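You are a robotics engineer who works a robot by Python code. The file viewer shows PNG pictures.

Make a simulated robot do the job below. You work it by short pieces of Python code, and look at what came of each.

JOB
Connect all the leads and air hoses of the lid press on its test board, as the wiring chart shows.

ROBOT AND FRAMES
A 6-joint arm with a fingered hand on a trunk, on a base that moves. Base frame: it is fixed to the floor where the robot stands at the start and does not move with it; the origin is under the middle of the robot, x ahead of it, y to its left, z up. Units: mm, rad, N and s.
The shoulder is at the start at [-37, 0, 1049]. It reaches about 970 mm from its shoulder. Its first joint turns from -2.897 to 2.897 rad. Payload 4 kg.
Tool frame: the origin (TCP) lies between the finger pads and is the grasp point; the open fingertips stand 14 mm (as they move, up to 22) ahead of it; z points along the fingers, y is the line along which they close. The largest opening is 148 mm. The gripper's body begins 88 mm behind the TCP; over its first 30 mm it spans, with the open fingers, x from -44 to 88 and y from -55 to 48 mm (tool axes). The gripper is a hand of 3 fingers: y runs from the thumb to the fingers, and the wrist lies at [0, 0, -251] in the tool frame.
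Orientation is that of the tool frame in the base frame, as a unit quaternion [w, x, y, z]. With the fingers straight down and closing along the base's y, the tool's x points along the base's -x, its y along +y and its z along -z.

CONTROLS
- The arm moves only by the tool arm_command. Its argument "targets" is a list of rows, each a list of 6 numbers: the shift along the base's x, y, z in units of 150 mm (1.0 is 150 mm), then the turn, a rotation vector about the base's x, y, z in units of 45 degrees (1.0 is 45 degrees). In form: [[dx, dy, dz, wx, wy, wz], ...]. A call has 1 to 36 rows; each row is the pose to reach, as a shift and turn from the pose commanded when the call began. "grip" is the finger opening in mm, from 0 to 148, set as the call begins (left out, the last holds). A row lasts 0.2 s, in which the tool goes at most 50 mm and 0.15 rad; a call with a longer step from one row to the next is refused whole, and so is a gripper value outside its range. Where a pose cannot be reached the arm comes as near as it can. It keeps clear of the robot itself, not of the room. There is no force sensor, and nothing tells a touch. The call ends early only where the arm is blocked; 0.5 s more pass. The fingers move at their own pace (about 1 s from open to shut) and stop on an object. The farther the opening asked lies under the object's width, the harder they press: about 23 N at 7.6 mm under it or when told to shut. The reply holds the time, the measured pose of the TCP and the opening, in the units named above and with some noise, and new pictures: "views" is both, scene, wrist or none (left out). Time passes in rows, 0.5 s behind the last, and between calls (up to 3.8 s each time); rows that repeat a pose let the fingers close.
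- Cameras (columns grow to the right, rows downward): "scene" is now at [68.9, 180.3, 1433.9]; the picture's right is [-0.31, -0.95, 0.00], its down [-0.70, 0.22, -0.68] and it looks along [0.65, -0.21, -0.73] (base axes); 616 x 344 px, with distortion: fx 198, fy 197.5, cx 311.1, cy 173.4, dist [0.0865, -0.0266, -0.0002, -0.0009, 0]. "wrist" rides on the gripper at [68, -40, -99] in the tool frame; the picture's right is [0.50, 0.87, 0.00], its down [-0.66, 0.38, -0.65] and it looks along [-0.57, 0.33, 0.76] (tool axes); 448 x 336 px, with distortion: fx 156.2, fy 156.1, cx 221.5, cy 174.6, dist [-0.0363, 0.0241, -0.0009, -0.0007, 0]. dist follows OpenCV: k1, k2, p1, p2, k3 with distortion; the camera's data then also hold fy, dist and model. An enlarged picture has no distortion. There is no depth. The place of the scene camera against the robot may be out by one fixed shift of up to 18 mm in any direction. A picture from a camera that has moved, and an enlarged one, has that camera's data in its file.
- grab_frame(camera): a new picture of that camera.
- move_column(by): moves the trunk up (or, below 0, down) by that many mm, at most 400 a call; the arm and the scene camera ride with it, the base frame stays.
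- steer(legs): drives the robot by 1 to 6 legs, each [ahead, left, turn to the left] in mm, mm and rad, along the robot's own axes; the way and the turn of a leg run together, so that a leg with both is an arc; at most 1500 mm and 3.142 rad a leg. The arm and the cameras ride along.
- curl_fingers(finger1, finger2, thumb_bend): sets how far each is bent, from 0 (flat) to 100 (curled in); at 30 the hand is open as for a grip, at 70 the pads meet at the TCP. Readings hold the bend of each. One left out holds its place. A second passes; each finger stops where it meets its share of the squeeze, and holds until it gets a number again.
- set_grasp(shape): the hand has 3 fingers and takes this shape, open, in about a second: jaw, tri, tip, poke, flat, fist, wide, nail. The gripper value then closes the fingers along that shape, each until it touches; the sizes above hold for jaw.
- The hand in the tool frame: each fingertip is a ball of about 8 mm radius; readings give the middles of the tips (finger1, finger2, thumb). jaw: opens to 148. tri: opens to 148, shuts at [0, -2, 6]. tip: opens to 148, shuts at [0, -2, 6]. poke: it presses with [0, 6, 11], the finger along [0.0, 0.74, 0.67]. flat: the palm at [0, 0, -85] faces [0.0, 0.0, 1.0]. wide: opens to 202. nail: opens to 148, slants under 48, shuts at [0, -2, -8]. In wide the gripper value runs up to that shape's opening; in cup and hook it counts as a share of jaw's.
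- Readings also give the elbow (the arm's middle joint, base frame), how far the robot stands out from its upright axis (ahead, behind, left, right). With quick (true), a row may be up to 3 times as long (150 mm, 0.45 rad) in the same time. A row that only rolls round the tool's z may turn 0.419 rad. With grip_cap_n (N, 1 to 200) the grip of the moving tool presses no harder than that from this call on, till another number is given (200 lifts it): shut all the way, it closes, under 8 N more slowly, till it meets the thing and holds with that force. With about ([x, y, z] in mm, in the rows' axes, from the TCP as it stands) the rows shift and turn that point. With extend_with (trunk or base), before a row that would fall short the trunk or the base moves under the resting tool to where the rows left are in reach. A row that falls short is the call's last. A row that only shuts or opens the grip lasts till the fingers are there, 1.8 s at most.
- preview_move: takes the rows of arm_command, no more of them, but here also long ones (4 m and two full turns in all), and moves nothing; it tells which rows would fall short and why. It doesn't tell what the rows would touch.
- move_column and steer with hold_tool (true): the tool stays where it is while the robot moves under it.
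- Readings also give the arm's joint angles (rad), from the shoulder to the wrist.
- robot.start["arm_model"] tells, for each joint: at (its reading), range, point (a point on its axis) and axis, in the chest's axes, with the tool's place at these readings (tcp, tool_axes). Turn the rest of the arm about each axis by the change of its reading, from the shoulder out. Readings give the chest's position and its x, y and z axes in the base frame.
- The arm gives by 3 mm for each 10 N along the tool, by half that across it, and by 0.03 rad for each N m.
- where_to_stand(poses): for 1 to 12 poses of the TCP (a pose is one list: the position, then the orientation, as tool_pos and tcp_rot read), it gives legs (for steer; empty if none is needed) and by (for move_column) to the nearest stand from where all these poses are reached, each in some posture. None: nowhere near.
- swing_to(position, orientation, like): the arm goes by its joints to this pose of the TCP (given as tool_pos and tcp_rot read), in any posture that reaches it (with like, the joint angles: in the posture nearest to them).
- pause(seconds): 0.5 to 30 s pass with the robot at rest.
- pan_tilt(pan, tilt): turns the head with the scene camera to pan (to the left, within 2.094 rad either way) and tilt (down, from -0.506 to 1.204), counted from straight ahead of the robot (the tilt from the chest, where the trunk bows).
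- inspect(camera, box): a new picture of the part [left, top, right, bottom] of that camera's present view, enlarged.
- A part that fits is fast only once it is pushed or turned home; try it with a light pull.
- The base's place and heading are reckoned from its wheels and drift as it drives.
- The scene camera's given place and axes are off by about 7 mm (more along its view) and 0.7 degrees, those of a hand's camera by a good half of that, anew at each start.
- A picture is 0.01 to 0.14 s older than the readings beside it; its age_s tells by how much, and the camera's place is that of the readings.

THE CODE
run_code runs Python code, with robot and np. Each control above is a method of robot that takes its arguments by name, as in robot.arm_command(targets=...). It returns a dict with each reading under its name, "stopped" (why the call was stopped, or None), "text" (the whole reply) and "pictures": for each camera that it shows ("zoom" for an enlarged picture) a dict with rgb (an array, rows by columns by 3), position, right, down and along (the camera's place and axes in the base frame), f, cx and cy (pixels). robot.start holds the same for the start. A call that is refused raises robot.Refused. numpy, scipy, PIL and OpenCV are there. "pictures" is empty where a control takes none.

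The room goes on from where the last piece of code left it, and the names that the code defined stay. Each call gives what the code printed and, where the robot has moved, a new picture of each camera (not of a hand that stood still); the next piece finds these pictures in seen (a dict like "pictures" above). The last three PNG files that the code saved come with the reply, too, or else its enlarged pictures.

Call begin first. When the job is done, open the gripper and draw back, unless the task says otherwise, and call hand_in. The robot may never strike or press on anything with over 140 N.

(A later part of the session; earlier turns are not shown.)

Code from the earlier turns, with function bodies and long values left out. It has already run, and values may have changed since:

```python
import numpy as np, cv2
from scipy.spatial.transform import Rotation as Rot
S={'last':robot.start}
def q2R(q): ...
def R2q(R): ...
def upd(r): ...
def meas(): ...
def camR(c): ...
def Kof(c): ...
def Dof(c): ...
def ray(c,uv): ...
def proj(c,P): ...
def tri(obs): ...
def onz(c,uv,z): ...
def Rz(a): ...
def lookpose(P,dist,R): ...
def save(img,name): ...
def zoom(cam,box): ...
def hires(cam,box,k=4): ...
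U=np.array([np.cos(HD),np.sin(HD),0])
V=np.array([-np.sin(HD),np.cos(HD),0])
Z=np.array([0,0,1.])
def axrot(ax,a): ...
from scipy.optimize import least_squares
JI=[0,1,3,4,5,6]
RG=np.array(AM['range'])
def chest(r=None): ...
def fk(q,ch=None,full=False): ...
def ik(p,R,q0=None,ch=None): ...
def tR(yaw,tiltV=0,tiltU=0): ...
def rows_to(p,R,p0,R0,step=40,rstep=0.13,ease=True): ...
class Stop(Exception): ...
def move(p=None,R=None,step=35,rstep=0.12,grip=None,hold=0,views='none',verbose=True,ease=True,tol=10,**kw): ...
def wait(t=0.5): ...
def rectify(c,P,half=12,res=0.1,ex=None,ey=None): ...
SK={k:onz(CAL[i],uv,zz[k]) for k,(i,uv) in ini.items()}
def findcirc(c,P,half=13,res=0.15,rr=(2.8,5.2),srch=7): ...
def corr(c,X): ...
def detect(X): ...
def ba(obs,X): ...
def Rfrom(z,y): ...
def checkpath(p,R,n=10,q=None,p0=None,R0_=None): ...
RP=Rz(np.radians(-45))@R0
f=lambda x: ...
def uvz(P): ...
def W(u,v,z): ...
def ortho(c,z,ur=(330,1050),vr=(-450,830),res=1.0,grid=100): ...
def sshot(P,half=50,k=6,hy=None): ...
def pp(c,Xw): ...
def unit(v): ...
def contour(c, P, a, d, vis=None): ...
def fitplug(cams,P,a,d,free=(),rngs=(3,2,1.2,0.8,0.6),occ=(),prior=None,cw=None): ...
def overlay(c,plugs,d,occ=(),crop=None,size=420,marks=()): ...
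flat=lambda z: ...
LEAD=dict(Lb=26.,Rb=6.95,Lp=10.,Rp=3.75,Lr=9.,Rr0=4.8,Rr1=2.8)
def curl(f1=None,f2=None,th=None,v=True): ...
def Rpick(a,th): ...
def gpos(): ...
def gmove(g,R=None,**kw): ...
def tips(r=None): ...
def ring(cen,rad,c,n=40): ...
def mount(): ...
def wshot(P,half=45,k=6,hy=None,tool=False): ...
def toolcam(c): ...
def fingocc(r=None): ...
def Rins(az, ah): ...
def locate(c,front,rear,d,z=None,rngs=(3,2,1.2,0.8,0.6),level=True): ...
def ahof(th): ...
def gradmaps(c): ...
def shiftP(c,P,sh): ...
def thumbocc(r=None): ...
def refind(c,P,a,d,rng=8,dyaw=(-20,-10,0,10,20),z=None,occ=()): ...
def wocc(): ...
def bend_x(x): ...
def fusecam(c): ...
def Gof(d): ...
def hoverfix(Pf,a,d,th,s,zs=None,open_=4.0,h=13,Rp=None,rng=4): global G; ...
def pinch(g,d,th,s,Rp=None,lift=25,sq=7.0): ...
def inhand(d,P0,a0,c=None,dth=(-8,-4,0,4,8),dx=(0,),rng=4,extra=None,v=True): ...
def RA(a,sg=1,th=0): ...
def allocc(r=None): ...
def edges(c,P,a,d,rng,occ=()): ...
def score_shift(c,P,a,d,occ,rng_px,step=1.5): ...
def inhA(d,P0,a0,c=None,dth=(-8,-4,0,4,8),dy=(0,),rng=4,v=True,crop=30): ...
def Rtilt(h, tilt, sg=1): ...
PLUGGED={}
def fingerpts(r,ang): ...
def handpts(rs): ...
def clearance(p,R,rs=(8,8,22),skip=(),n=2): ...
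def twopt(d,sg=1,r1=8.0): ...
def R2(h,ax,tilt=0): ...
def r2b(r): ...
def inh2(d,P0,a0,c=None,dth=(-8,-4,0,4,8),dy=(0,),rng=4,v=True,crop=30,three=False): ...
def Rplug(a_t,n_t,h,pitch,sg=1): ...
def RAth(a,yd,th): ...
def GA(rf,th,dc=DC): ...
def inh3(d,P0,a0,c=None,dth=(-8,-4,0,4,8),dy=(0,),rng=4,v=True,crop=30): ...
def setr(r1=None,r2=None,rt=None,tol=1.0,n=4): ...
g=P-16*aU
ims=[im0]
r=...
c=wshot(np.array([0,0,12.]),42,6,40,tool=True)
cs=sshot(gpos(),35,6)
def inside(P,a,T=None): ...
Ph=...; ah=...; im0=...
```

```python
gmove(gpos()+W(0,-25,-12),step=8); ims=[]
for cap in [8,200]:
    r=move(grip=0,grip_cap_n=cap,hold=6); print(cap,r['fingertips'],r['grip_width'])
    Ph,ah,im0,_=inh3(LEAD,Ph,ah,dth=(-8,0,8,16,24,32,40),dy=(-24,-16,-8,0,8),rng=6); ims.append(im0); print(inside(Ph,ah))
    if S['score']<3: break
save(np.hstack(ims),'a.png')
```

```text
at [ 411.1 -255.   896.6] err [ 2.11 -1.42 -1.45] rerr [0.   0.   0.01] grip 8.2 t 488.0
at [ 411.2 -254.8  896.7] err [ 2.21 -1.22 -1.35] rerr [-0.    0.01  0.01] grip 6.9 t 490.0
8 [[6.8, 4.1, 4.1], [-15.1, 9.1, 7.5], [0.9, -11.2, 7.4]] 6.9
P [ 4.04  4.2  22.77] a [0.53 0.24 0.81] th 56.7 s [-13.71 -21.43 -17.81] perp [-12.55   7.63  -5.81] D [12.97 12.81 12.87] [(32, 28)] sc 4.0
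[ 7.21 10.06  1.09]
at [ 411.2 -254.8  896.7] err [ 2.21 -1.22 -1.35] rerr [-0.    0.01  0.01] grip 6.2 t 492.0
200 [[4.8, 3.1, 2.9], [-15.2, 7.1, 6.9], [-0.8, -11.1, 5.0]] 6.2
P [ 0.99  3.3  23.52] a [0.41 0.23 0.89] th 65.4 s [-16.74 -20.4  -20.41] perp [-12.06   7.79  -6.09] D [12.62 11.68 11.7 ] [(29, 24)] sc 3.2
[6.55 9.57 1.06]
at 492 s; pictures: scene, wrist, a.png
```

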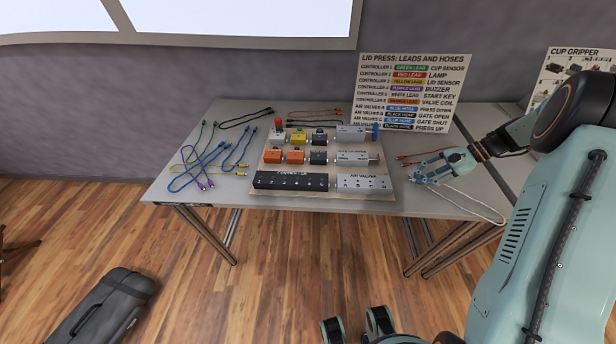

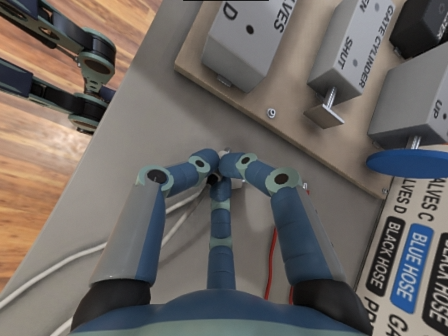

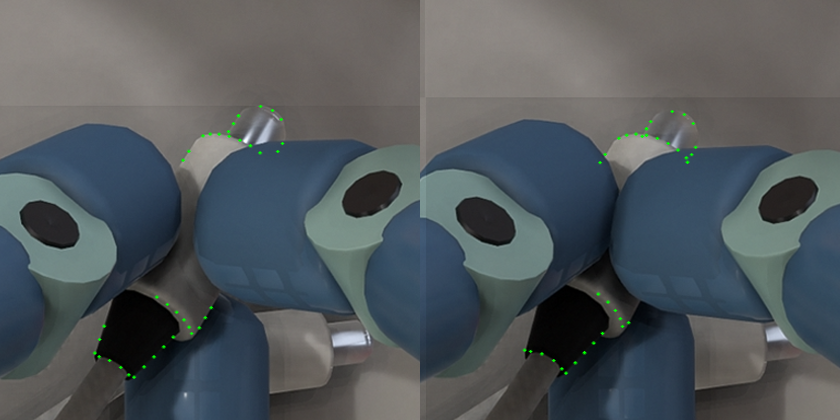

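```python
def minrot(a,b):
    a=unit(a);b=unit(b);v=np.cross(a,b);s=np.linalg.norm(v); return np.eye(3) if s<1e-9 else Rot.from_rotvec(v/s*np.arctan2(s,a@b)).as_matrix()
G=Ph+10*ah   # pin tip
Ri=minrot(S['R']@ah,-Z)@S['R']; print(uvz(S['R']@ah),uvz(Ri[:,2]))
for yaw in [0,-30,-60,30]:
    R_=Rz(np.radians(yaw))@Ri; p=SK['c5']-10*Z-R_@G; print(yaw,clearance(p,R_,(6,17,11)),checkpath(p+[0,0,50],R_))
gmove(gpos()+W(0,10,70),step=15); gmove(W(445,-20,950),Ri,step=20,rstep=0.1); wait(0.5)
Ph,ah,im0,_=inh3(LEAD,Ph,ah,dth=(-8,0,8),dy=(-8,0,8),rng=4); print(inside(Ph,ah),S['last']['fingertips']); save(im0,'a.png')
```

```text
[ 0.23  0.9  -0.37] [-0.27 -0.38 -0.88]
0 [(5.4, 'ctrl', 'f1'), (41.6, 'board', 'f1')] (array([-0.32,  0.68,  0.  ,  1.05, -0.23,  1.7 ,  0.71]), np.float64(0.0), np.float64(0.31), np.float64(0.23))
-30 [(5.4, 'ctrl', 'f1'), (41.6, 'board', 'f1')] (array([-0.22,  0.72,  0.  ,  0.96, -0.01,  1.77,  1.11]), np.float64(0.0), np.float64(0.24), np.float64(0.26))
-60 [(5.4, 'ctrl', 'f1'), (41.6, 'board', 'f1')] (array([-0.11,  0.66,  0.  ,  1.06,  0.19,  1.67,  1.5 ]), np.float64(0.0), np.float64(0.33), np.float64(0.29))
30 [(5.4, 'ctrl', 'f1'), (41.6, 'board', 'f1')] (array([-0.41,  0.56,  0.  ,  1.27, -0.41,  1.5 ,  0.36]), np.float64(0.0), np.float64(0.5), np.float64(0.19))
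at [ 413.4 -245.   966.9] err [ 1.84 -1.08 -1.15] rerr [0.   0.   0.01] grip 6.8 t 494.1
at [ 430.6 -127.1  981.3] err [ 0.49 -0.81 -0.67] rerr [ 0.01  0.   -0.  ] grip 7.5 t 497.6
P [-1.56  5.   22.17] a [0.27 0.27 0.93] th 73.7 s [-16.93 -17.38 -18.41] perp [-10.86   8.07  -5.62] D [11.16 11.37 11.44] [(20, 16)] sc 2.2
[5.48 9.02 1.57] [[4.1, 3.0, 2.8], [-14.6, 8.1, 6.3], [-0.4, -9.5, 6.1]]
at 498 s; pictures: scene, wrist, a.png
```

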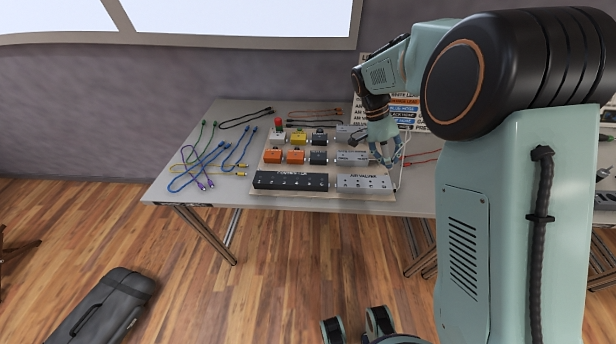

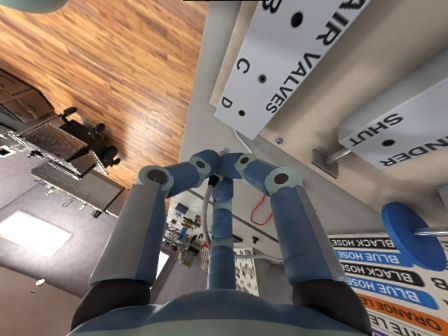

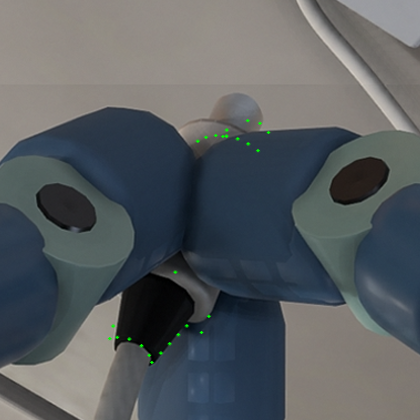

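```python
cs=sshot(gpos()+[0,0,10],40,6); save(cs['rgb'],'b.png')
c=wshot(np.array([0,0,12.]),42,6,40,tool=True)
best=None
for P0 in [Ph+[0,0,5],Ph+[1,-3,5],Ph+[-2,0,3]]:
    P_,a_,im0,_=inh3(LEAD,P0,ah,c=c,dth=(-16,-8,0,8),dy=(-16,-8,0,8),rng=5)
    if best is None or S['score']>best[0]: best=(S['score'],P_,a_,im0)
_,Ph,ah,im0=best; save(im0,'a.png'); print(inside(Ph,ah))
```

```text
P [-0.19  2.65 23.86] a [0.36 0.16 0.92] th 68.6 s [-17.77 -20.48 -18.32] perp [-11.67   7.02  -6.27] D [12.09 11.24 11.29] [(26, 22)] sc 3.2
P [ 0.36  2.34 23.08] a [0.41 0.15 0.9 ] th 65.8 s [-16.67 -20.31 -17.41] perp [-11.72   6.77  -6.26] D [12.15 11.21 11.23] [(27, 22)] sc 2.7
P [-0.13  2.66 23.84] a [0.36 0.16 0.92] th 68.5 s [-17.75 -20.5  -18.31] perp [-11.64   7.04  -6.25] D [12.07 11.24 11.29] [(25, 22)] sc 3.3
[6.38 9.45 0.5 ]
at 498 s; pictures: b.png, a.png
```

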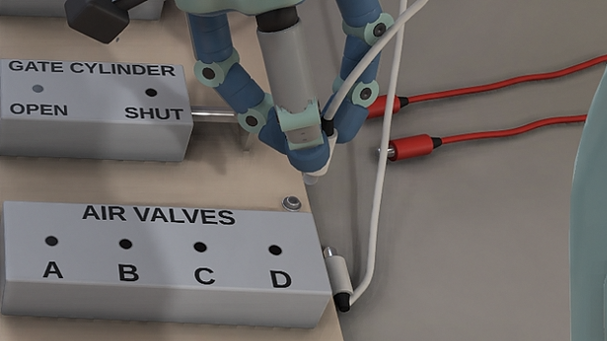

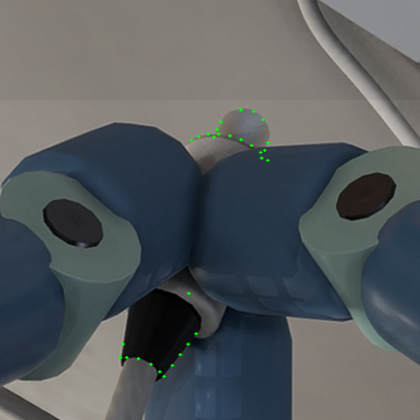

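```python
Gn=Ph+10*ah; Ri=minrot(S['R']@ah,-Z)@S['R']; G=Gn
gmove(W(445,110,945),Ri,step=20); cs0=sshot(W(480,0,900),110,3,60)
gmove(SK['c5']+[0,0,20],step=20,hold=2)
print(S['last']['fingertips'])
cs=sshot(SK['c5']+[0,0,20],35,6); save(cs['rgb'],'b.png')
Ph,ah,im0,c=inh3(LEAD,Ph,ah,dth=(-8,0,8),dy=(-8,0,8),rng=5); print(inside(Ph,ah)); save(im0,'a.png'); save(cs0['rgb'],'c.png')
```

```text
at [463.8  -2.3 977.4] err [ 1.22 -2.01  0.12] rerr [0.   0.01 0.  ] grip 7.7 t 500.8
at [489.6 117.  951.5] err [ 1.07 -0.67  0.09] rerr [0.   0.01 0.  ] grip 7.7 t 503.2
[[4.0, 1.5, 2.8], [-14.6, 8.1, 6.3], [-0.4, -9.5, 6.1]]
P [-0.3   2.48 23.74] a [0.35 0.15 0.92] th 69.1 s [-17.98 -20.33 -18.1 ] perp [-11.48   7.14  -6.2 ] D [11.6  11.26 11.28] [(23, 21)] sc 3.0
[5.62 9.65 0.6 ]
at 503 s; pictures: scene, wrist, b.png, a.png, c.png
```

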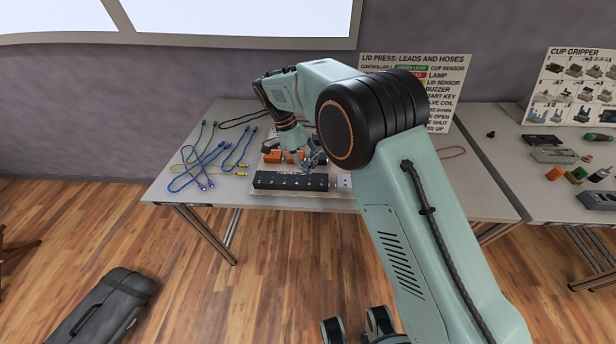

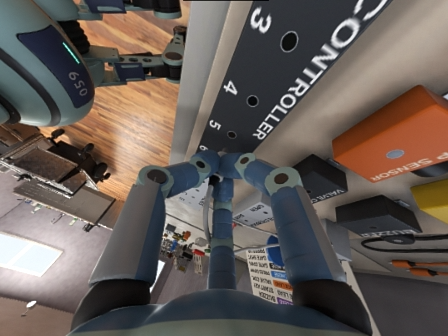

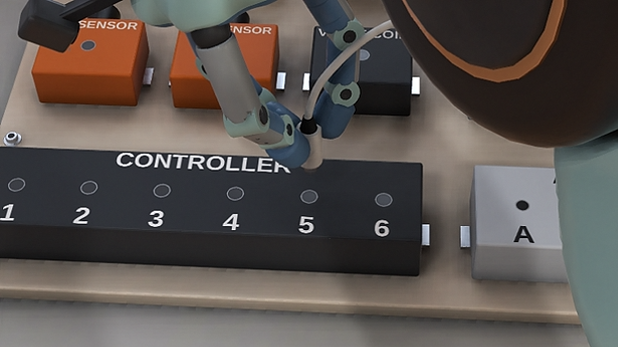

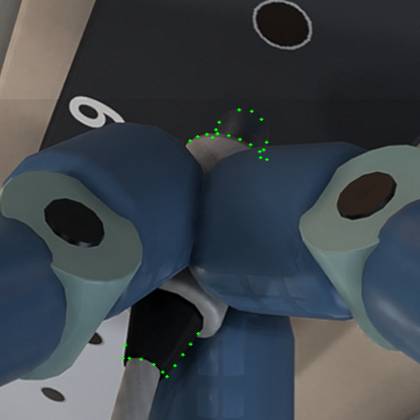

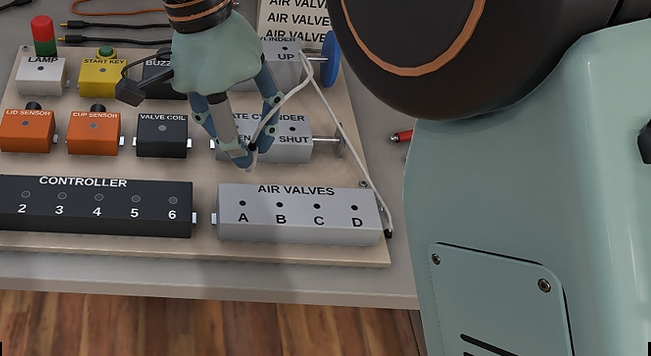

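```python
def wocc():
    pm,Rm=meas(); occ=[(pm+Rm@o,r_) for o,r_ in allocc()]
    T=np.array(S['last']['fingertips'])
    for p_,R_,nm in handpts(np.hypot(T[:,0],T[:,1])):
        if p_[2]<-20 and nm!='cam' and nm[0]=='f': occ.append((pm+Rm@p_,R_+0.5))
    return occ
def regcam(c,keys,srch=5,v=False):
    # shift the camera so that the seen sockets fall on their mapped places
    obs=[];h,w=c['rgb'].shape[:2]
    for k in keys:
        uv=pp(c,SK[k])[0]
        if not(15<uv[0]<w-15 and 15<uv[1]<h-15): continue
        hose=k in ('A','B','C','D','up','down','open','shut')
        Pn,r,sc,rms,im,_=findcirc(c,SK[k],srch=srch,rr=(3.2,3.9) if hose else (3.9,5.1))
        if v: print(k,Pn-SK[k],round(r,2),round(float(sc),1),round(rms,2))
        if rms<0.2 and sc>1.5: obs.append((k,pp(c,Pn)[0]))
    if not obs: return c,[]
    def f(x):
        cc=dict(c,position=c['position']+x); return np.r_[np.concatenate([(pp(cc,SK[k])[0]-uv)*np.linalg.norm(SK[k]-c['position'])/c['f']*(1 if k==keys[0] else 0.5) for k,uv in obs]),x*0.12]
    x=least_squares(f,np.zeros(3)).x
    return dict(c,position=c['position']+x),[o[0] for o in obs]+[np.round(x,1)]
def nearsock(k,n=3): return sorted([j for j in SK if j not in PLUGGED or j==k],key=lambda j:np.linalg.norm(SK[j]-SK[k]))[:n]
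def measure(k,d,Ph,ah,scene=True,v=True):
    pm,Rm=meas(); P=pm+Rm@Ph; a=Rm@ah
    cw=fusecam(wshot((P+SK[k])/2,45,6,45)); cw,iw=regcam(cw,nearsock(k)); cams=[cw]; occ=wocc()
    if scene:
        cs=sshot(SK[k]+[0,0,18],35,6); cs,is_=regcam(cs,nearsock(k),srch=6); cams.append(cs)
    else: is_=None
    # tool origin as seen by the registered wrist camera
    m=mount(); Rt=camR(cw)@camR(m).T; pt=cw['position']-Rt@m['position']; P=pt+Rt@Ph; a=Rt@ah
    occ=[(pt+Rt@Rm.T@(o-pm),r_) for o,r_ in occ]; T=pt+np.array(S['last']['fingertips'])@Rt.T
    def prior(P,a):
        D=[np.linalg.norm(np.cross(t-P,a)) for t in T]; return [(D[0]-D[2])*0.15,(D[1]-D[2])*0.15]
    P1,a1,_,info=fitplug(cams,P,a,d,occ=occ,prior=prior,rngs=(2,1.5,1.0,0.7,0.6))
    tip=P1+d['Lp']*a1; e=tip-SK[k]
    if v: print('reg',iw,is_,'| tip-socket uvz',uvz(e),'axis',np.round(uvz(a1),3),info,'shift vs hand',uvz(P1-P))
    th=np.linspace(0,2*np.pi,24,endpoint=False); circ=SK[k]+(d['Rp']+0.45)*(np.outer(np.cos(th),U)+np.outer(np.sin(th),V))
    im=np.hstack([overlay(c,[(P1,a1)],d,occ,crop=34,marks=[circ]) for c in cams])
    return Rt.T@(P1-pt),Rt.T@a1,e,a1,im
Ph2,ah2,e,aw,im=measure('c5',LEAD,Ph,ah); save(im,'a.png'); print(Ph2,ah2)
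```

```text
reg ['c5', array([ 0.4, -0.7,  0.5])] ['c5', 'c6', 'c4', array([-0.2,  0.2,  0. ])] | tip-socket uvz [ 1.29 -0.97 20.58] axis [-0.02 -0.01 -1.  ] [(20, 18), (33, 24)] shift vs hand [ 0.03 -0.63 -0.4 ]
[-0.74  2.66 24.32] [0.35 0.14 0.92]
at 503 s; pictures: a.png
```

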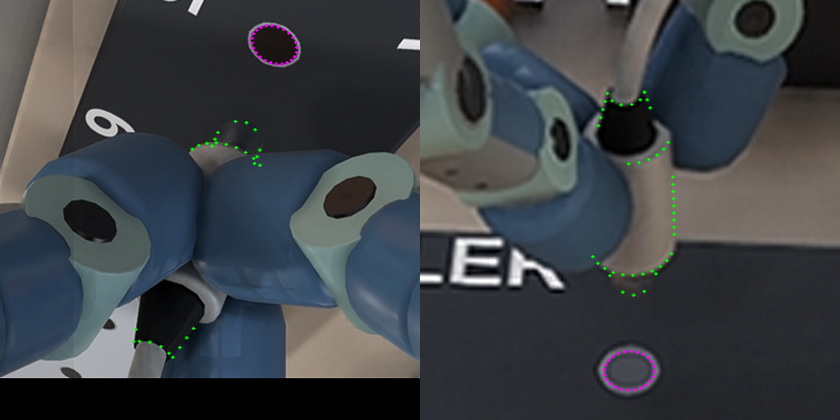

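```python
Ph,ah=Ph2,ah2
def nudge(d,step=4,hold=2,**kw): return move(S['p']+np.array(d,float),step=step,hold=hold,verbose=False,**kw)
nudge(-e+[0,0,5.5],step=6)
Ph,ah,e,aw,im=measure('c5',LEAD,Ph,ah); save(im,'a.png')
```

```text
reg ['c4', array([ 0.2, -1.4,  0.9])] ['c6', 'c4', array([-0.1,  0.3,  0.1])] | tip-socket uvz [ 0.09 -0.79  4.58] axis [-0.02  0.   -1.  ] [(25, 20), (35, 28)] shift vs hand [0.05 0.34 0.1 ]
at 505 s; pictures: scene, wrist, a.png
```

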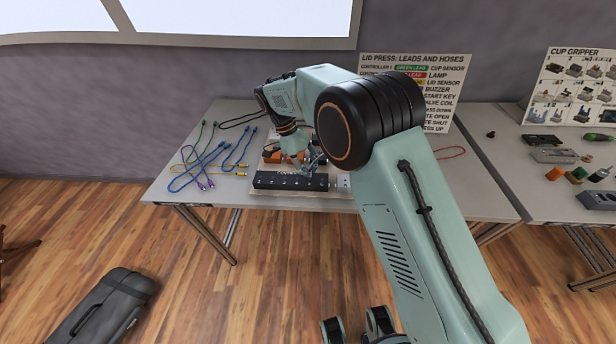

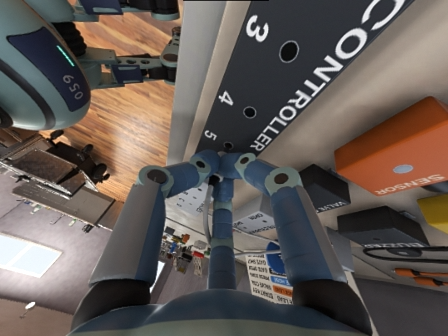

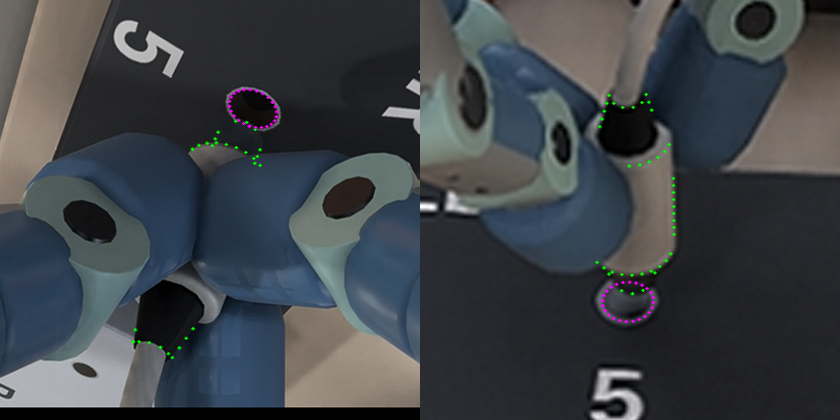

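```python
nudge([-e[0],-e[1],-1]); ims=[]
for dz in [6,4,3.5]:
    r=nudge([0,0,-dz],step=2); print(r['fingertips'],meas()[0]-S['p'])
    Ph,ah,e,aw,im=measure('c5',LEAD,Ph,ah); print(Ph,inside(Ph,ah)); ims.append(im)
save(np.vstack(ims),'a.png')
```

```text
[[5.1, 2.7, 2.7], [-13.5, 10.8, 6.6], [-0.9, -8.3, 5.8]] [ 1.05 -1.83  0.67]
reg ['c4', array([ 0.3, -0.2,  0.1])] ['c6', 'c4', array([-0. ,  0.3,  0.2])] | tip-socket uvz [-0.11  0.31 -1.42] axis [-0.05  0.02 -1.  ] [(28, 21), (40, 30)] shift vs hand [-0.12  0.62 -0.04]
[ 0.13  2.45 23.95] [ 7.33  9.63 -0.53]
[[3.8, 2.7, 2.7], [-13.5, 10.8, 6.6], [0.0, -9.1, 4.7]] [ 0.55 -0.13  0.87]
reg ['c4', array([ 0.9, -1.4,  0.9])] ['c6', 'c4', array([-0.1,  0.3,  0.2])] | tip-socket uvz [-0.26  0.22 -3.97] axis [-0.06  0.01 -1.  ] [(25, 22), (41, 29)] shift vs hand [-0.09 -0.72  0.4 ]
[-0.69  2.39 23.84] [ 7.02 10.42 -1.02]
[[4.0, 2.6, 1.6], [-13.5, 10.8, 6.6], [0.8, -7.7, 5.0]] [ 1.25 -0.23  3.37]
reg ['c4', array([ 0.7, -0.9,  0.6])] ['c6', 'c4', array([-0. ,  0.4,  0.2])] | tip-socket uvz [-0.4  -0.07 -5.12] axis [-0.07 -0.01 -1.  ] [(22, 19), (41, 28)] shift vs hand [-0.14 -0.68  0.23]
[-1.42  2.31 23.89] [ 7.21 11.09 -1.9 ]
at 511 s; pictures: scene, wrist, a.png
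```

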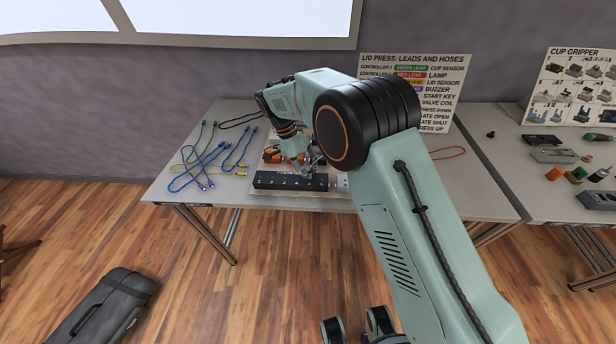

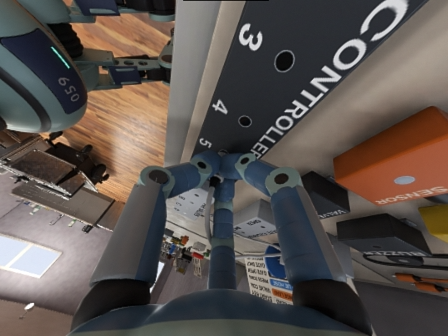

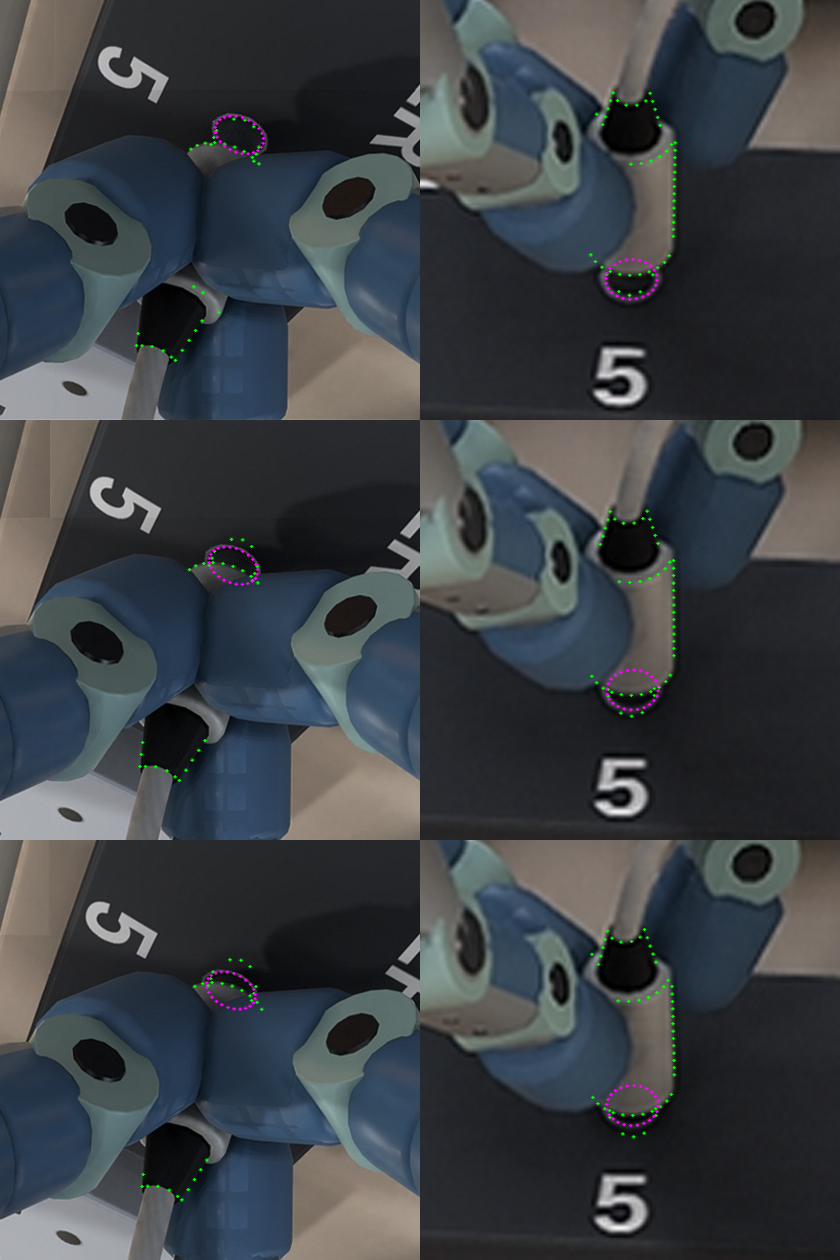

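```python
ims=[]
for dz in [3,3]:
    r=nudge(np.r_[aw[:2]*18,-dz],step=2); print(r['fingertips'],meas()[0]-S['p'])
    Ph,ah,e,aw,im=measure('c5',LEAD,Ph,ah); print(Ph,inside(Ph,ah)); ims.append(im)
    if e[2]<-9.3: break
save(np.vstack(ims),'a.png')
```

```text
[[4.0, 2.6, 1.6], [-13.5, 10.8, 6.6], [0.8, -7.7, 5.0]] [4.04 0.33 1.57]
reg ['c4', array([-0.4, -1.3,  1. ])] ['c6', 'c4', array([0. , 0.3, 0.2])] | tip-socket uvz [ 0.05  0.12 -9.32] axis [-0.05 -0.   -1.  ] [(20, 18), (40, 29)] shift vs hand [0.38 0.26 0.03]
[-1.16  2.65 23.7 ] [ 7.2  11.01 -1.84]
at 512 s; pictures: scene, wrist, a.png
```

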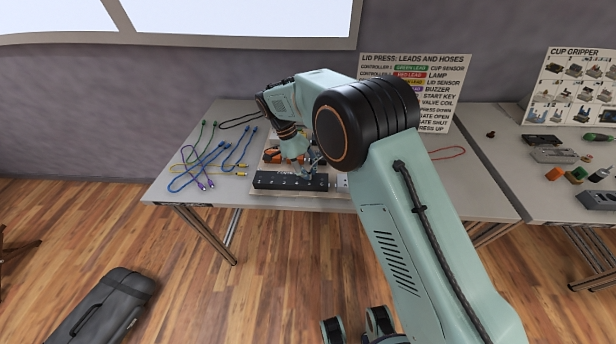

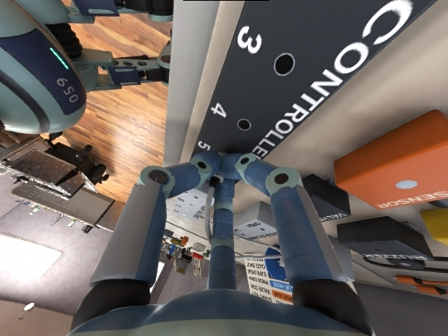

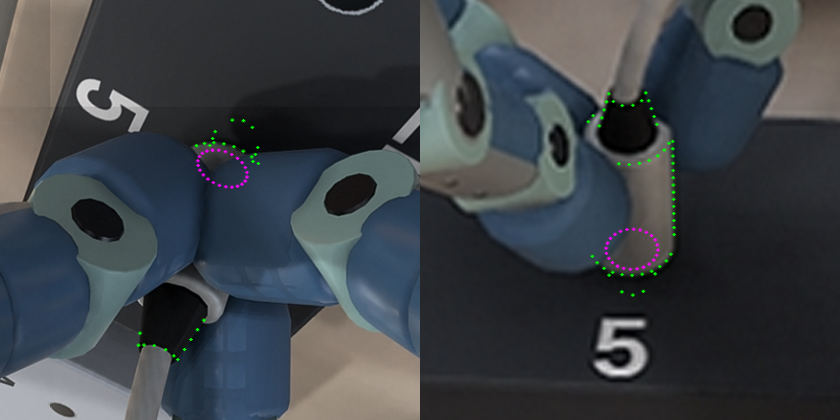

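```python
r=nudge(W(1.2,0,-2),step=2); print(meas()[0]-S['p']); Ph,ah,e,aw,im0=measure('c5',LEAD,Ph,ah)
r=nudge([0,0,6],step=2); print(meas()[0]-S['p']); Ph,ah,e,aw,im1=measure('c5',LEAD,Ph,ah)
save(np.vstack([im0,im1]),'a.png')
```

```text
[1.38 0.24 3.97]
reg ['c4', array([ 0.4, -0.9,  0.7])] ['c6', 'c4', array([-0. ,  0.3,  0.2])] | tip-socket uvz [-0.22  0.26 -9.57] axis [-0.04 -0.   -1.  ] [(21, 16), (39, 27)] shift vs hand [-0.1  -0.    0.51]
[ 2.48 -1.56 -1.93]
reg ['c4', array([-0.1, -0.4,  0.3])] ['c6', 'c4', array([-0.1,  0.3,  0.1])] | tip-socket uvz [-0.45  0.7  -9.52] axis [-0.06  0.04 -1.  ] [(24, 18), (38, 25)] shift vs hand [-0.23  1.19 -0.68]
at 516 s; pictures: scene, wrist, a.png
```

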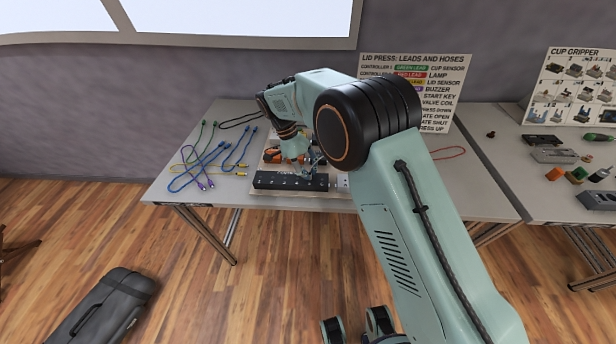

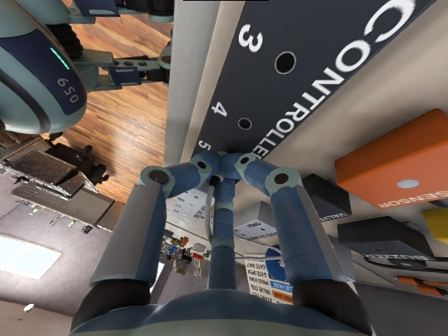

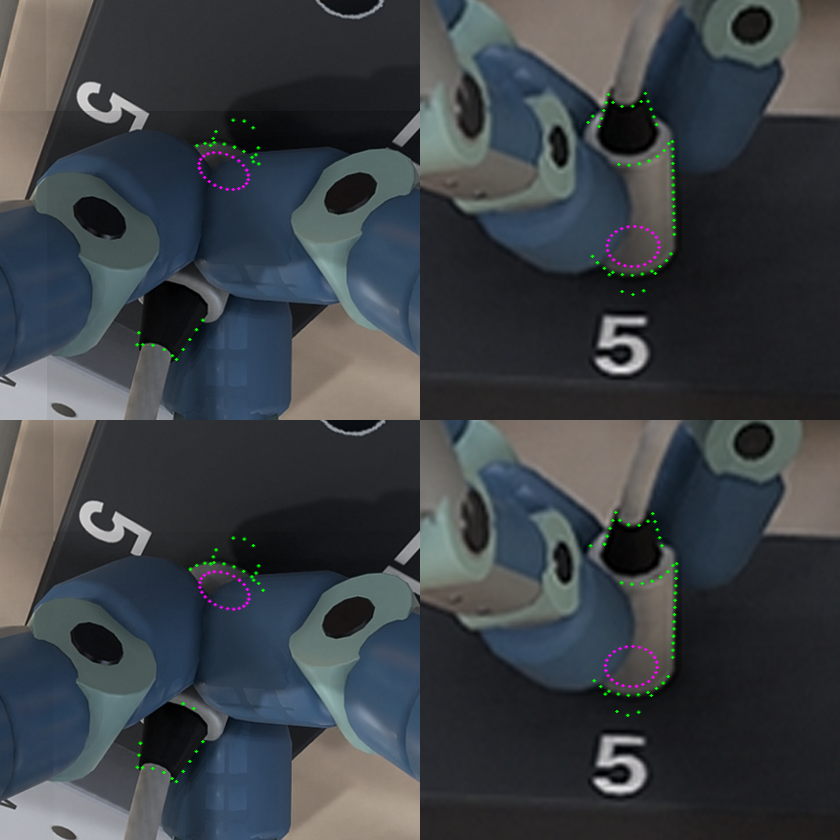

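```python
nudge([0,0,-1.5]); r=move(grip=30,hold=4); print(r['fingertips'])
def addplug(k,hose=False):
    u_,v_,z_=uvz(SK[k]); PLUGGED[k]=(u_-7,u_+7,v_-7,v_+7,z_+36)
addplug('c5')
nudge(W(0,8,45),step=10,hold=0); nudge(W(-20,60,70),step=20,hold=0)
move(W(400,330,1100),tR(-45),views='none')
move(W(330,420,1150))
cs=sshot(W(540,100,890),110,4,60); save(cs['rgb'],'a.png')
```

```text
at [488.2 118.8 921.8] err [ 0.68 -0.76  0.47] rerr [0.01 0.   0.  ] grip 30.5 t 518.7
[[19.4, 12.2, 5.9], [-21.3, 12.4, 5.4], [0.2, -22.4, 5.8]]
at [ 472.1  215.4 1099.9] err [ 0.71 -0.68 -0.1 ] rerr [-0.    0.01  0.  ] grip 30.6 t 526.0
at [ 429.1  321.1 1150. ] err [2.22 0.05 0.  ] rerr [-0.01  0.    0.  ] grip 30.6 t 527.7
at 528 s; pictures: scene, wrist, a.png
```

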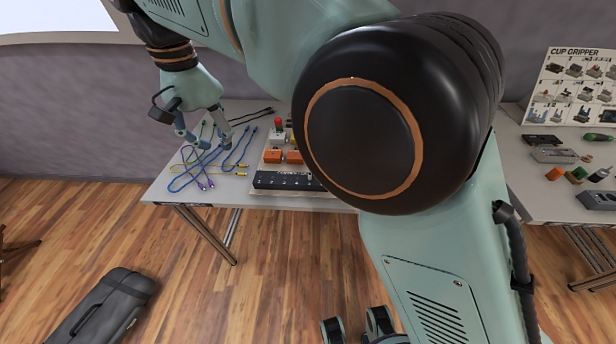

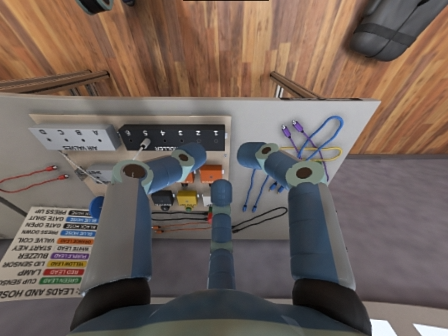

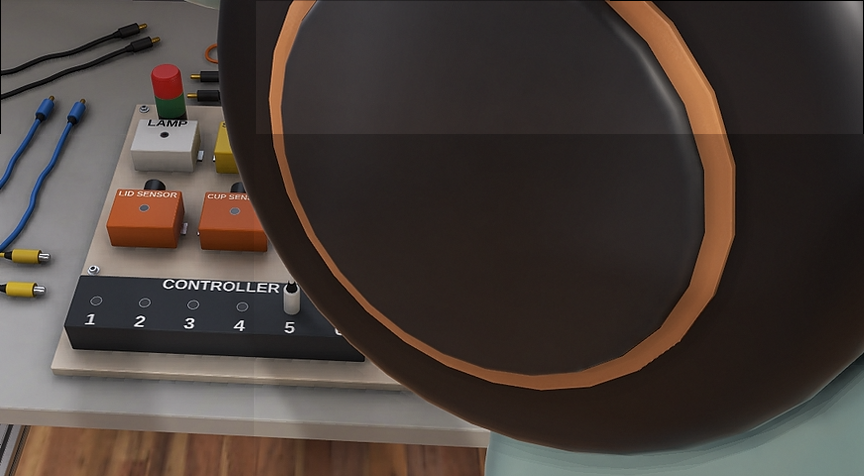

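```python
PARK=np.array([300,-300,1190.])
move(W(330,330,1200)); move(PARK,RP)
cs=sshot(W(540,100,890),110,4,60); save(cs['rgb'],'a.png')
```

```text
at [ 404.5  233.7 1199.4] err [ 0.75 -0.37 -0.6 ] rerr [-0.    0.01  0.  ] grip 30.6 t 529.4
at [ 300.6 -301.  1188.5] err [ 0.6 -1.  -1.5] rerr [0.   0.01 0.  ] grip 30.6 t 533.5
at 534 s; pictures: scene, wrist, a.png
```

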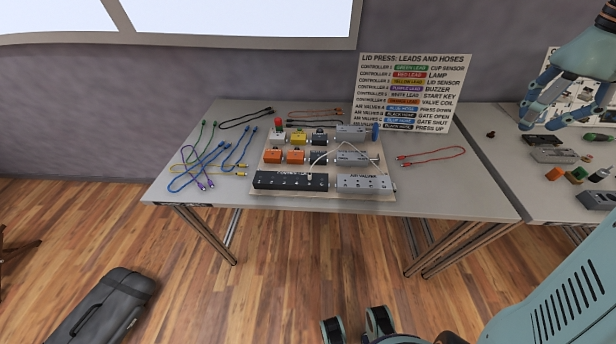

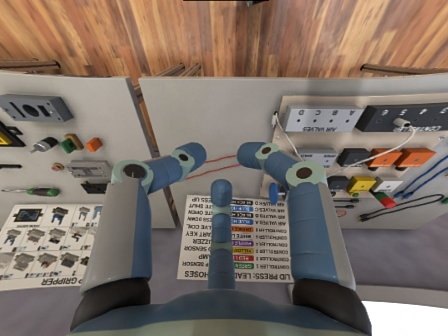

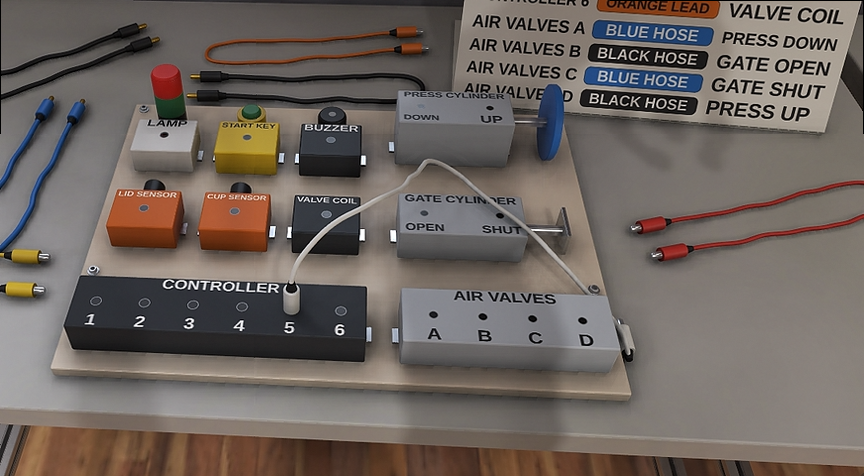

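```python
c1=sshot(SK['c5']+[0,0,30],30,6); c2=sshot(W(450,-50,875),30,6)
save(np.hstack([c1['rgb'][:330,130:480],c2['rgb'][:330,130:480]]),'a.png')
Pw=W(450,-52,872); Rv=tR(40,0,-5); p=lookpose(Pw,235,Rv); print(uvz(p),clearance(p,Rv,(43,43,43)),checkpath(p+[0,0,30],Rv))
move(p+[0,0,100],Rv,grip=90); move(p,hold=2)
cB=fusecam(wshot(Pw,45,6,36)); save(cB['rgb'],'b.png')
```

```text
[ 442.43 -119.29  956.85] [(50.9, 'valves', 'f2'), (78.0, 'board', 'f2')] (array([ 0.48,  0.21,  0.  ,  1.75, -0.  ,  1.01, -2.74]), np.float64(0.0), np.float64(0.26), np.float64(0.12))
at [ 397.3 -229.3 1054.8] err [ 0.41 -0.28 -2.05] rerr [-0.01 -0.    0.  ] grip 88.7 t 537.0
at [ 397.8 -228.5  956.9] err [0.91 0.52 0.05] rerr [-0.01 -0.    0.  ] grip 88.7 t 538.7
at 539 s; pictures: scene, wrist, a.png, b.png
```

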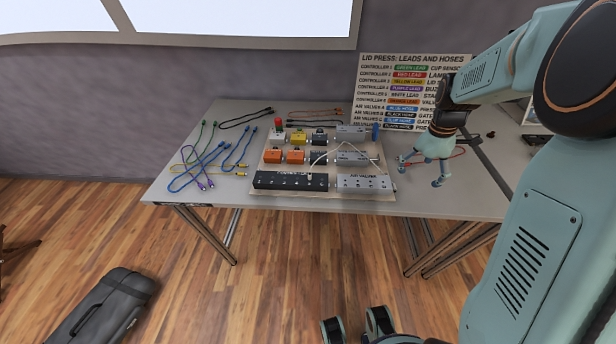

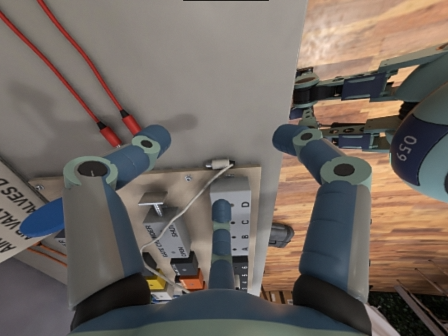

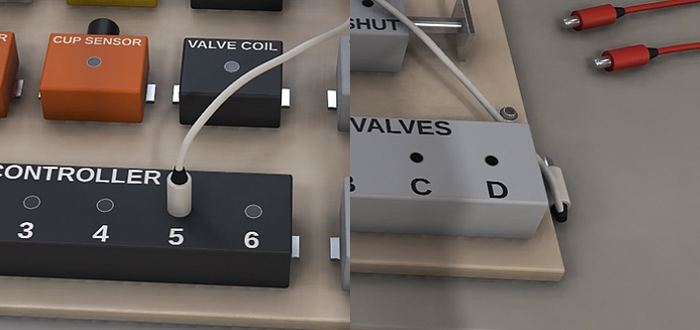

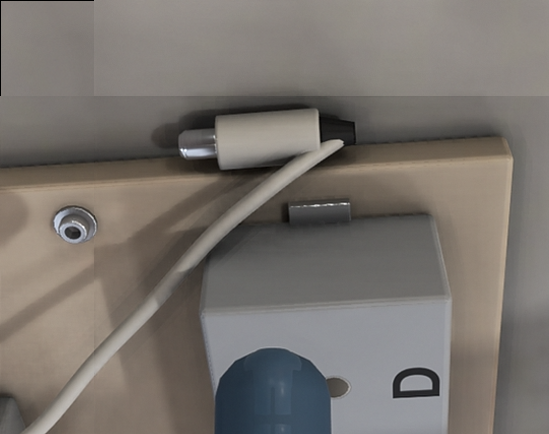

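```python
def oncurve(c1,uv,c2,poly,zr=(850,1150)):
    poly=np.array(poly,float); best=None
    for z in np.arange(zr[0],zr[1],0.25):
        P=onz(c1,uv,z); q=pp(c2,P)[0]
        A=poly[:-1];B=poly[1:];t=np.clip(((q-A)*(B-A)).sum(1)/((B-A)**2).sum(1),0,1); dd=np.linalg.norm(A+t[:,None]*(B-A)-q,axis=1).min()
        if best is None or dd<best[0]: best=(dd,P)
    return best[1],best[0]
poly=[(428,160),(445,166),(470,184),(500,208),(530,233),(560,262),(590,292),(605,310),(628,355)]
for uv in [(300,163),(250,205),(205,245),(160,297),(110,342),(50,412)]:
    P,dd=oncurve(cB,uv,cs,poly,(855,930)); print(uv,uvz(P),round(dd,1))
PL,aL=locate(cB,(216,143),(320,135),LEAD)
```

```text
(300, 163) [442.69 -61.25 863.5 ] 0.1
(250, 205) [455.89 -54.36 870.75] 0.1
(205, 245) [467.7  -47.74 877.5 ] 0.1
(160, 297) [480.02 -37.29 884.25] 0.1
(110, 342) [494.42 -26.1  887.75] 0.1
(50, 412) [512.73  -8.61 894.5 ] 0.1
plug [463.37 -65.29 857.35] [ 1.  0. -0.] [(81, 71)]
at 539 s; pictures: none, as the robot has not moved
```

```python
Q=W(500,-21,890); tdir=unit(W(0.75,0.66,0)); G=np.array([0,0,6.])
for sg in (1,-1):
    R_=RA(tdir,sg); print(sg,clearance(Q-[0,0,2]-R_@G,R_,(20,20,20),n=3),checkpath(Q+[0,0,50]-R_@G,R_))
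R_=RA(tdir,-1)
```

```text
1 [(2.2, 'gplate', 'f1'), (3.9, 'valves', 'f3'), (16.6, 'board', 'f1')] (array([ 0.3 ,  0.37,  0.  ,  1.6 ,  0.06,  1.  , -5.5 ]), np.float64(0.0), np.float64(-2.5), np.float64(0.28))
-1 [(-4.7, 'valves', 'f1'), (16.6, 'board', 'f1'), (17.8, 'gplate', 'f3')] (array([ 0.3 ,  0.37,  0.  ,  1.6 ,  0.06,  1.  , -2.36]), np.float64(0.0), np.float64(0.31), np.float64(0.04))
at 539 s; pictures: none, as the robot has not moved
```

```python
def ikbest(p,R,flip=False,q0=None):
    q0=np.array(S['last']['joint angles']) if q0 is None else q0; sols=[]
    for j7 in (q0[6],-2,0,2):
        q=np.array([-np.arctan2(p[1],p[0]+37),0.5,0,1.4,0,1.1,j7]); q,e,m=ik(p,R,q)
        for i in (4,6): q[i]=(q[i]+np.pi)%(2*np.pi)-np.pi
        if q[5]<0: q[5]=-q[5]; q[4]=(q[4]+2*np.pi)%(2*np.pi)-np.pi; q[6]=(q[6]+2*np.pi)%(2*np.pi)-np.pi; q,e,m=ik(p,R,q)
        m=min(min(q[i]-RG[i,0],RG[i,1]-q[i]) for i in JI); sols.append((e>2e-3,-m,q,e))
        if e<2e-3: break
    b=min(sols,key=lambda s:s[:2]); return b[2],b[3],-b[1]
def send(poses,hold=0,verbose=True,**kw):
    poses=list(poses)+[poses[-1]]*hold
    while poses:
        p0,R0=S['p'],S['R']; rows=[]
        for p,R in poses[:36]:
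            rv=Rot.from_matrix(R@R0.T).as_rotvec()
            if np.linalg.norm(rv)>2.9 and rows: break
            rows.append([float(x) for x in np.r_[(p-p0)/150,rv/(np.pi/4)]])
        r=upd(robot.arm_command(targets=rows,views='none',**kw)); S['p'],S['R']=poses[len(rows)-1]; S['p']=np.array(S['p'],float); poses=poses[len(rows):]
        pm,Rm=meas(); err=pm-S['p']; rerr=Rot.from_matrix(Rm@S['R'].T).as_rotvec()
        if r['stopped'] or 'short' in r['text']:
            print('!! stopped',r['stopped'],'err',err,rerr); print(r['text']); S['p'],S['R']=pm,Rm; raise Stop()
    if np.linalg.norm(err)>10 or np.linalg.norm(rerr)>0.08: print('!! large error',err,rerr); raise Stop()
    if verbose: print('at',uvz(gpos()),'err',err,'grip',r['grip_width'],'q',np.array(r['joint angles']))
    return r
def retime(dense,step,rstep):
    d=[0]+[max(np.linalg.norm(b[0]-a[0])/step,Rot.from_matrix(b[1]@a[1].T).magnitude()/rstep) for a,b in zip(dense[:-1],dense[1:])]
    cum=np.cumsum(d); m=cum[-1]; n=max(2,int(np.ceil(m))+2)
    while True:
        w=np.minimum(np.minimum(np.arange(1,n+1)/3.0,np.arange(n,0,-1)/4.0),1.0); s=np.cumsum(w)/w.sum()
        if np.max(np.diff(np.r_[0,s]))*m<=1.0: break
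        n+=1
    out=[]
    for x in s*m:
        i=int(np.clip(np.searchsorted(cum,x)-1,0,len(dense)-2)); t=0 if cum[i+1]==cum[i] else min(1,(x-cum[i])/(cum[i+1]-cum[i])); a,b=dense[i],dense[i+1]
        out.append((a[0]+(b[0]-a[0])*t,Rot.from_rotvec(Rot.from_matrix(b[1]@a[1].T).as_rotvec()*t).as_matrix()@a[1]))
    out[-1]=dense[-1]; return out
def plango(gs,R,n=24):
    # gs: waypoints of the point G; the turn follows the joints
    g0=gpos(); gs=[g0]+[np.array(g,float) for g in gs]; q0=np.array(S['last']['joint angles']); q1,e,m=ikbest(gs[-1]-R@G,R)
    assert e<2e-3 and m>0.03,('unreachable',q1,e,m)
    L=np.r_[0,np.cumsum([np.linalg.norm(b-a)+1e-6 for a,b in zip(gs[:-1],gs[1:])])]; ss=np.unique(np.r_[np.linspace(0,1,n+1),L/L[-1]])
    dR0=Rot.from_matrix(S['R']@fk(q0)[1].T).as_rotvec(); dense=[]
    qd,e_,m_,jump=checkpath(gs[-1]-R@G,R,n=8); direct=e_<2e-3 and m_>0.05 and np.abs(qd-q1).max()<0.05 and jump<0.6
    rv=Rot.from_matrix(R@S['R'].T).as_rotvec()
    for s in ss:
        Rs=Rot.from_rotvec(rv*s).as_matrix()@S['R'] if direct else Rot.from_rotvec(dR0*(1-s)).as_matrix()@fk(q0+(q1-q0)*s)[1]
        g=np.array([np.interp(s*L[-1],L,[x[i] for x in gs]) for i in range(3)]); dense.append((g-Rs@G,Rs))
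    dense[-1]=(gs[-1]-R@G,R); q=q0; worst=9; T=np.array(S['last']['fingertips']); rs=np.hypot(T[:,0],T[:,1]); cl=(99,)
    for p_,R_ in dense:
        qn,e,m=ik(p_,R_,q); assert e<2e-3 and m>0.01 and np.abs(qn-q).max()<0.6,('path fails',uvz(p_),qn,e,m); q=qn; worst=min(worst,m)
        cl=min(cl,clearance(p_,R_,rs,n=1)[0])
    return dense,worst,cl
def goto(gs,R=None,step=35,rstep=0.12,mincl=-1,hold=0,verbose=True,**kw):
    R=S['R'] if R is None else R; gs=[gs] if np.ndim(gs)==1 else gs
    dense,worst,cl=plango(gs,R); assert cl[0]>=mincl,('clearance',cl)
    return send(retime(dense,step,rstep),hold=hold,verbose=verbose,**kw)
R_=RA(tdir,1); Q=W(499,-22,889.5)
goto(Q+[0,0,70],R_,grip=20); goto(Q+[0,0,22],hold=1)
c=fusecam(wshot(Q,45,6,40)); save(overlay(c,[(Q,tdir)],dict(LEAD,Rb=2.3,Rp=2.3,Rr0=2.3,Rr1=2.3),crop=35),'a.png')
```

```text
at [499.  -22.  959.5] err [ 0.83 -1.56 -0.9 ] grip 18.8 q [0.31 0.35 0.   1.58 0.07 1.05 0.77]
at [499.  -22.  911.5] err [ 1.63 -1.36 -1.1 ] grip 18.8 q [0.3  0.41 0.   1.63 0.07 0.94 0.77]
at 547 s; pictures: scene, wrist, a.png
```

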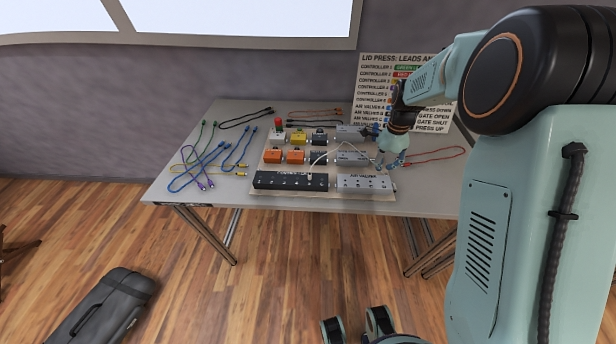

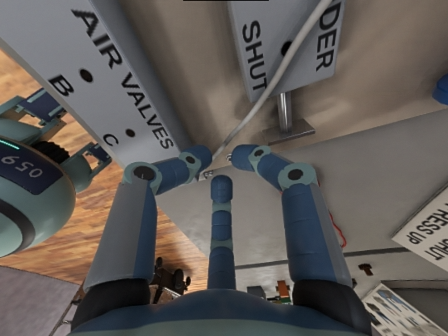

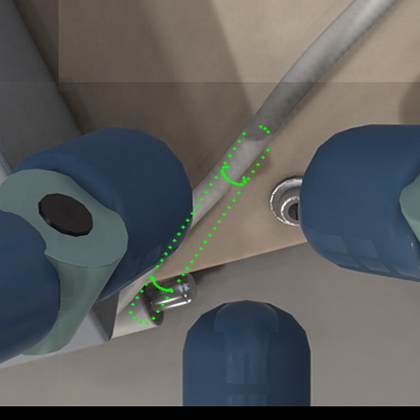

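```python
gmove(Q-[0,0,2],step=8,hold=1); r=move(grip=0,grip_cap_n=15,hold=5); print(r['fingertips'])
gmove(Q+W(0,-10,22),step=8,hold=1)
c=wshot(np.array([0,0,6.]),45,6,40,tool=True); save(c['rgb'],'a.png')
gmove(W(495,-85,915),Rz(np.radians(35))@S['R'],step=12,hold=1)
cs=sshot(W(480,-100,870),60,6,35); save(cs['rgb'],'b.png')
```

```text
at [ 476.8 -150.7  891.4] err [ 0.23 -1.16 -2.1 ] rerr [ 0.  0. -0.] grip 18.8 t 548.6
at [ 476.9 -150.8  891.6] err [ 0.33 -1.26 -1.9 ] rerr [ 0.  0. -0.] grip 0.0 t 550.3
[[8.0, 5.3, 7.9], [-8.5, 5.7, 7.7], [0.3, -7.4, 8.3]]
at [ 475.3 -160.2  917.4] err [ 1.3  -0.99 -0.1 ] rerr [ 0.  0. -0.] grip 0.0 t 552.1
at [ 458.7 -211.6  920.4] err [ 2.19 -2.2  -0.6 ] rerr [0. 0. 0.] grip 0.0 t 554.3
at 554 s; pictures: scene, wrist, a.png, b.png
```

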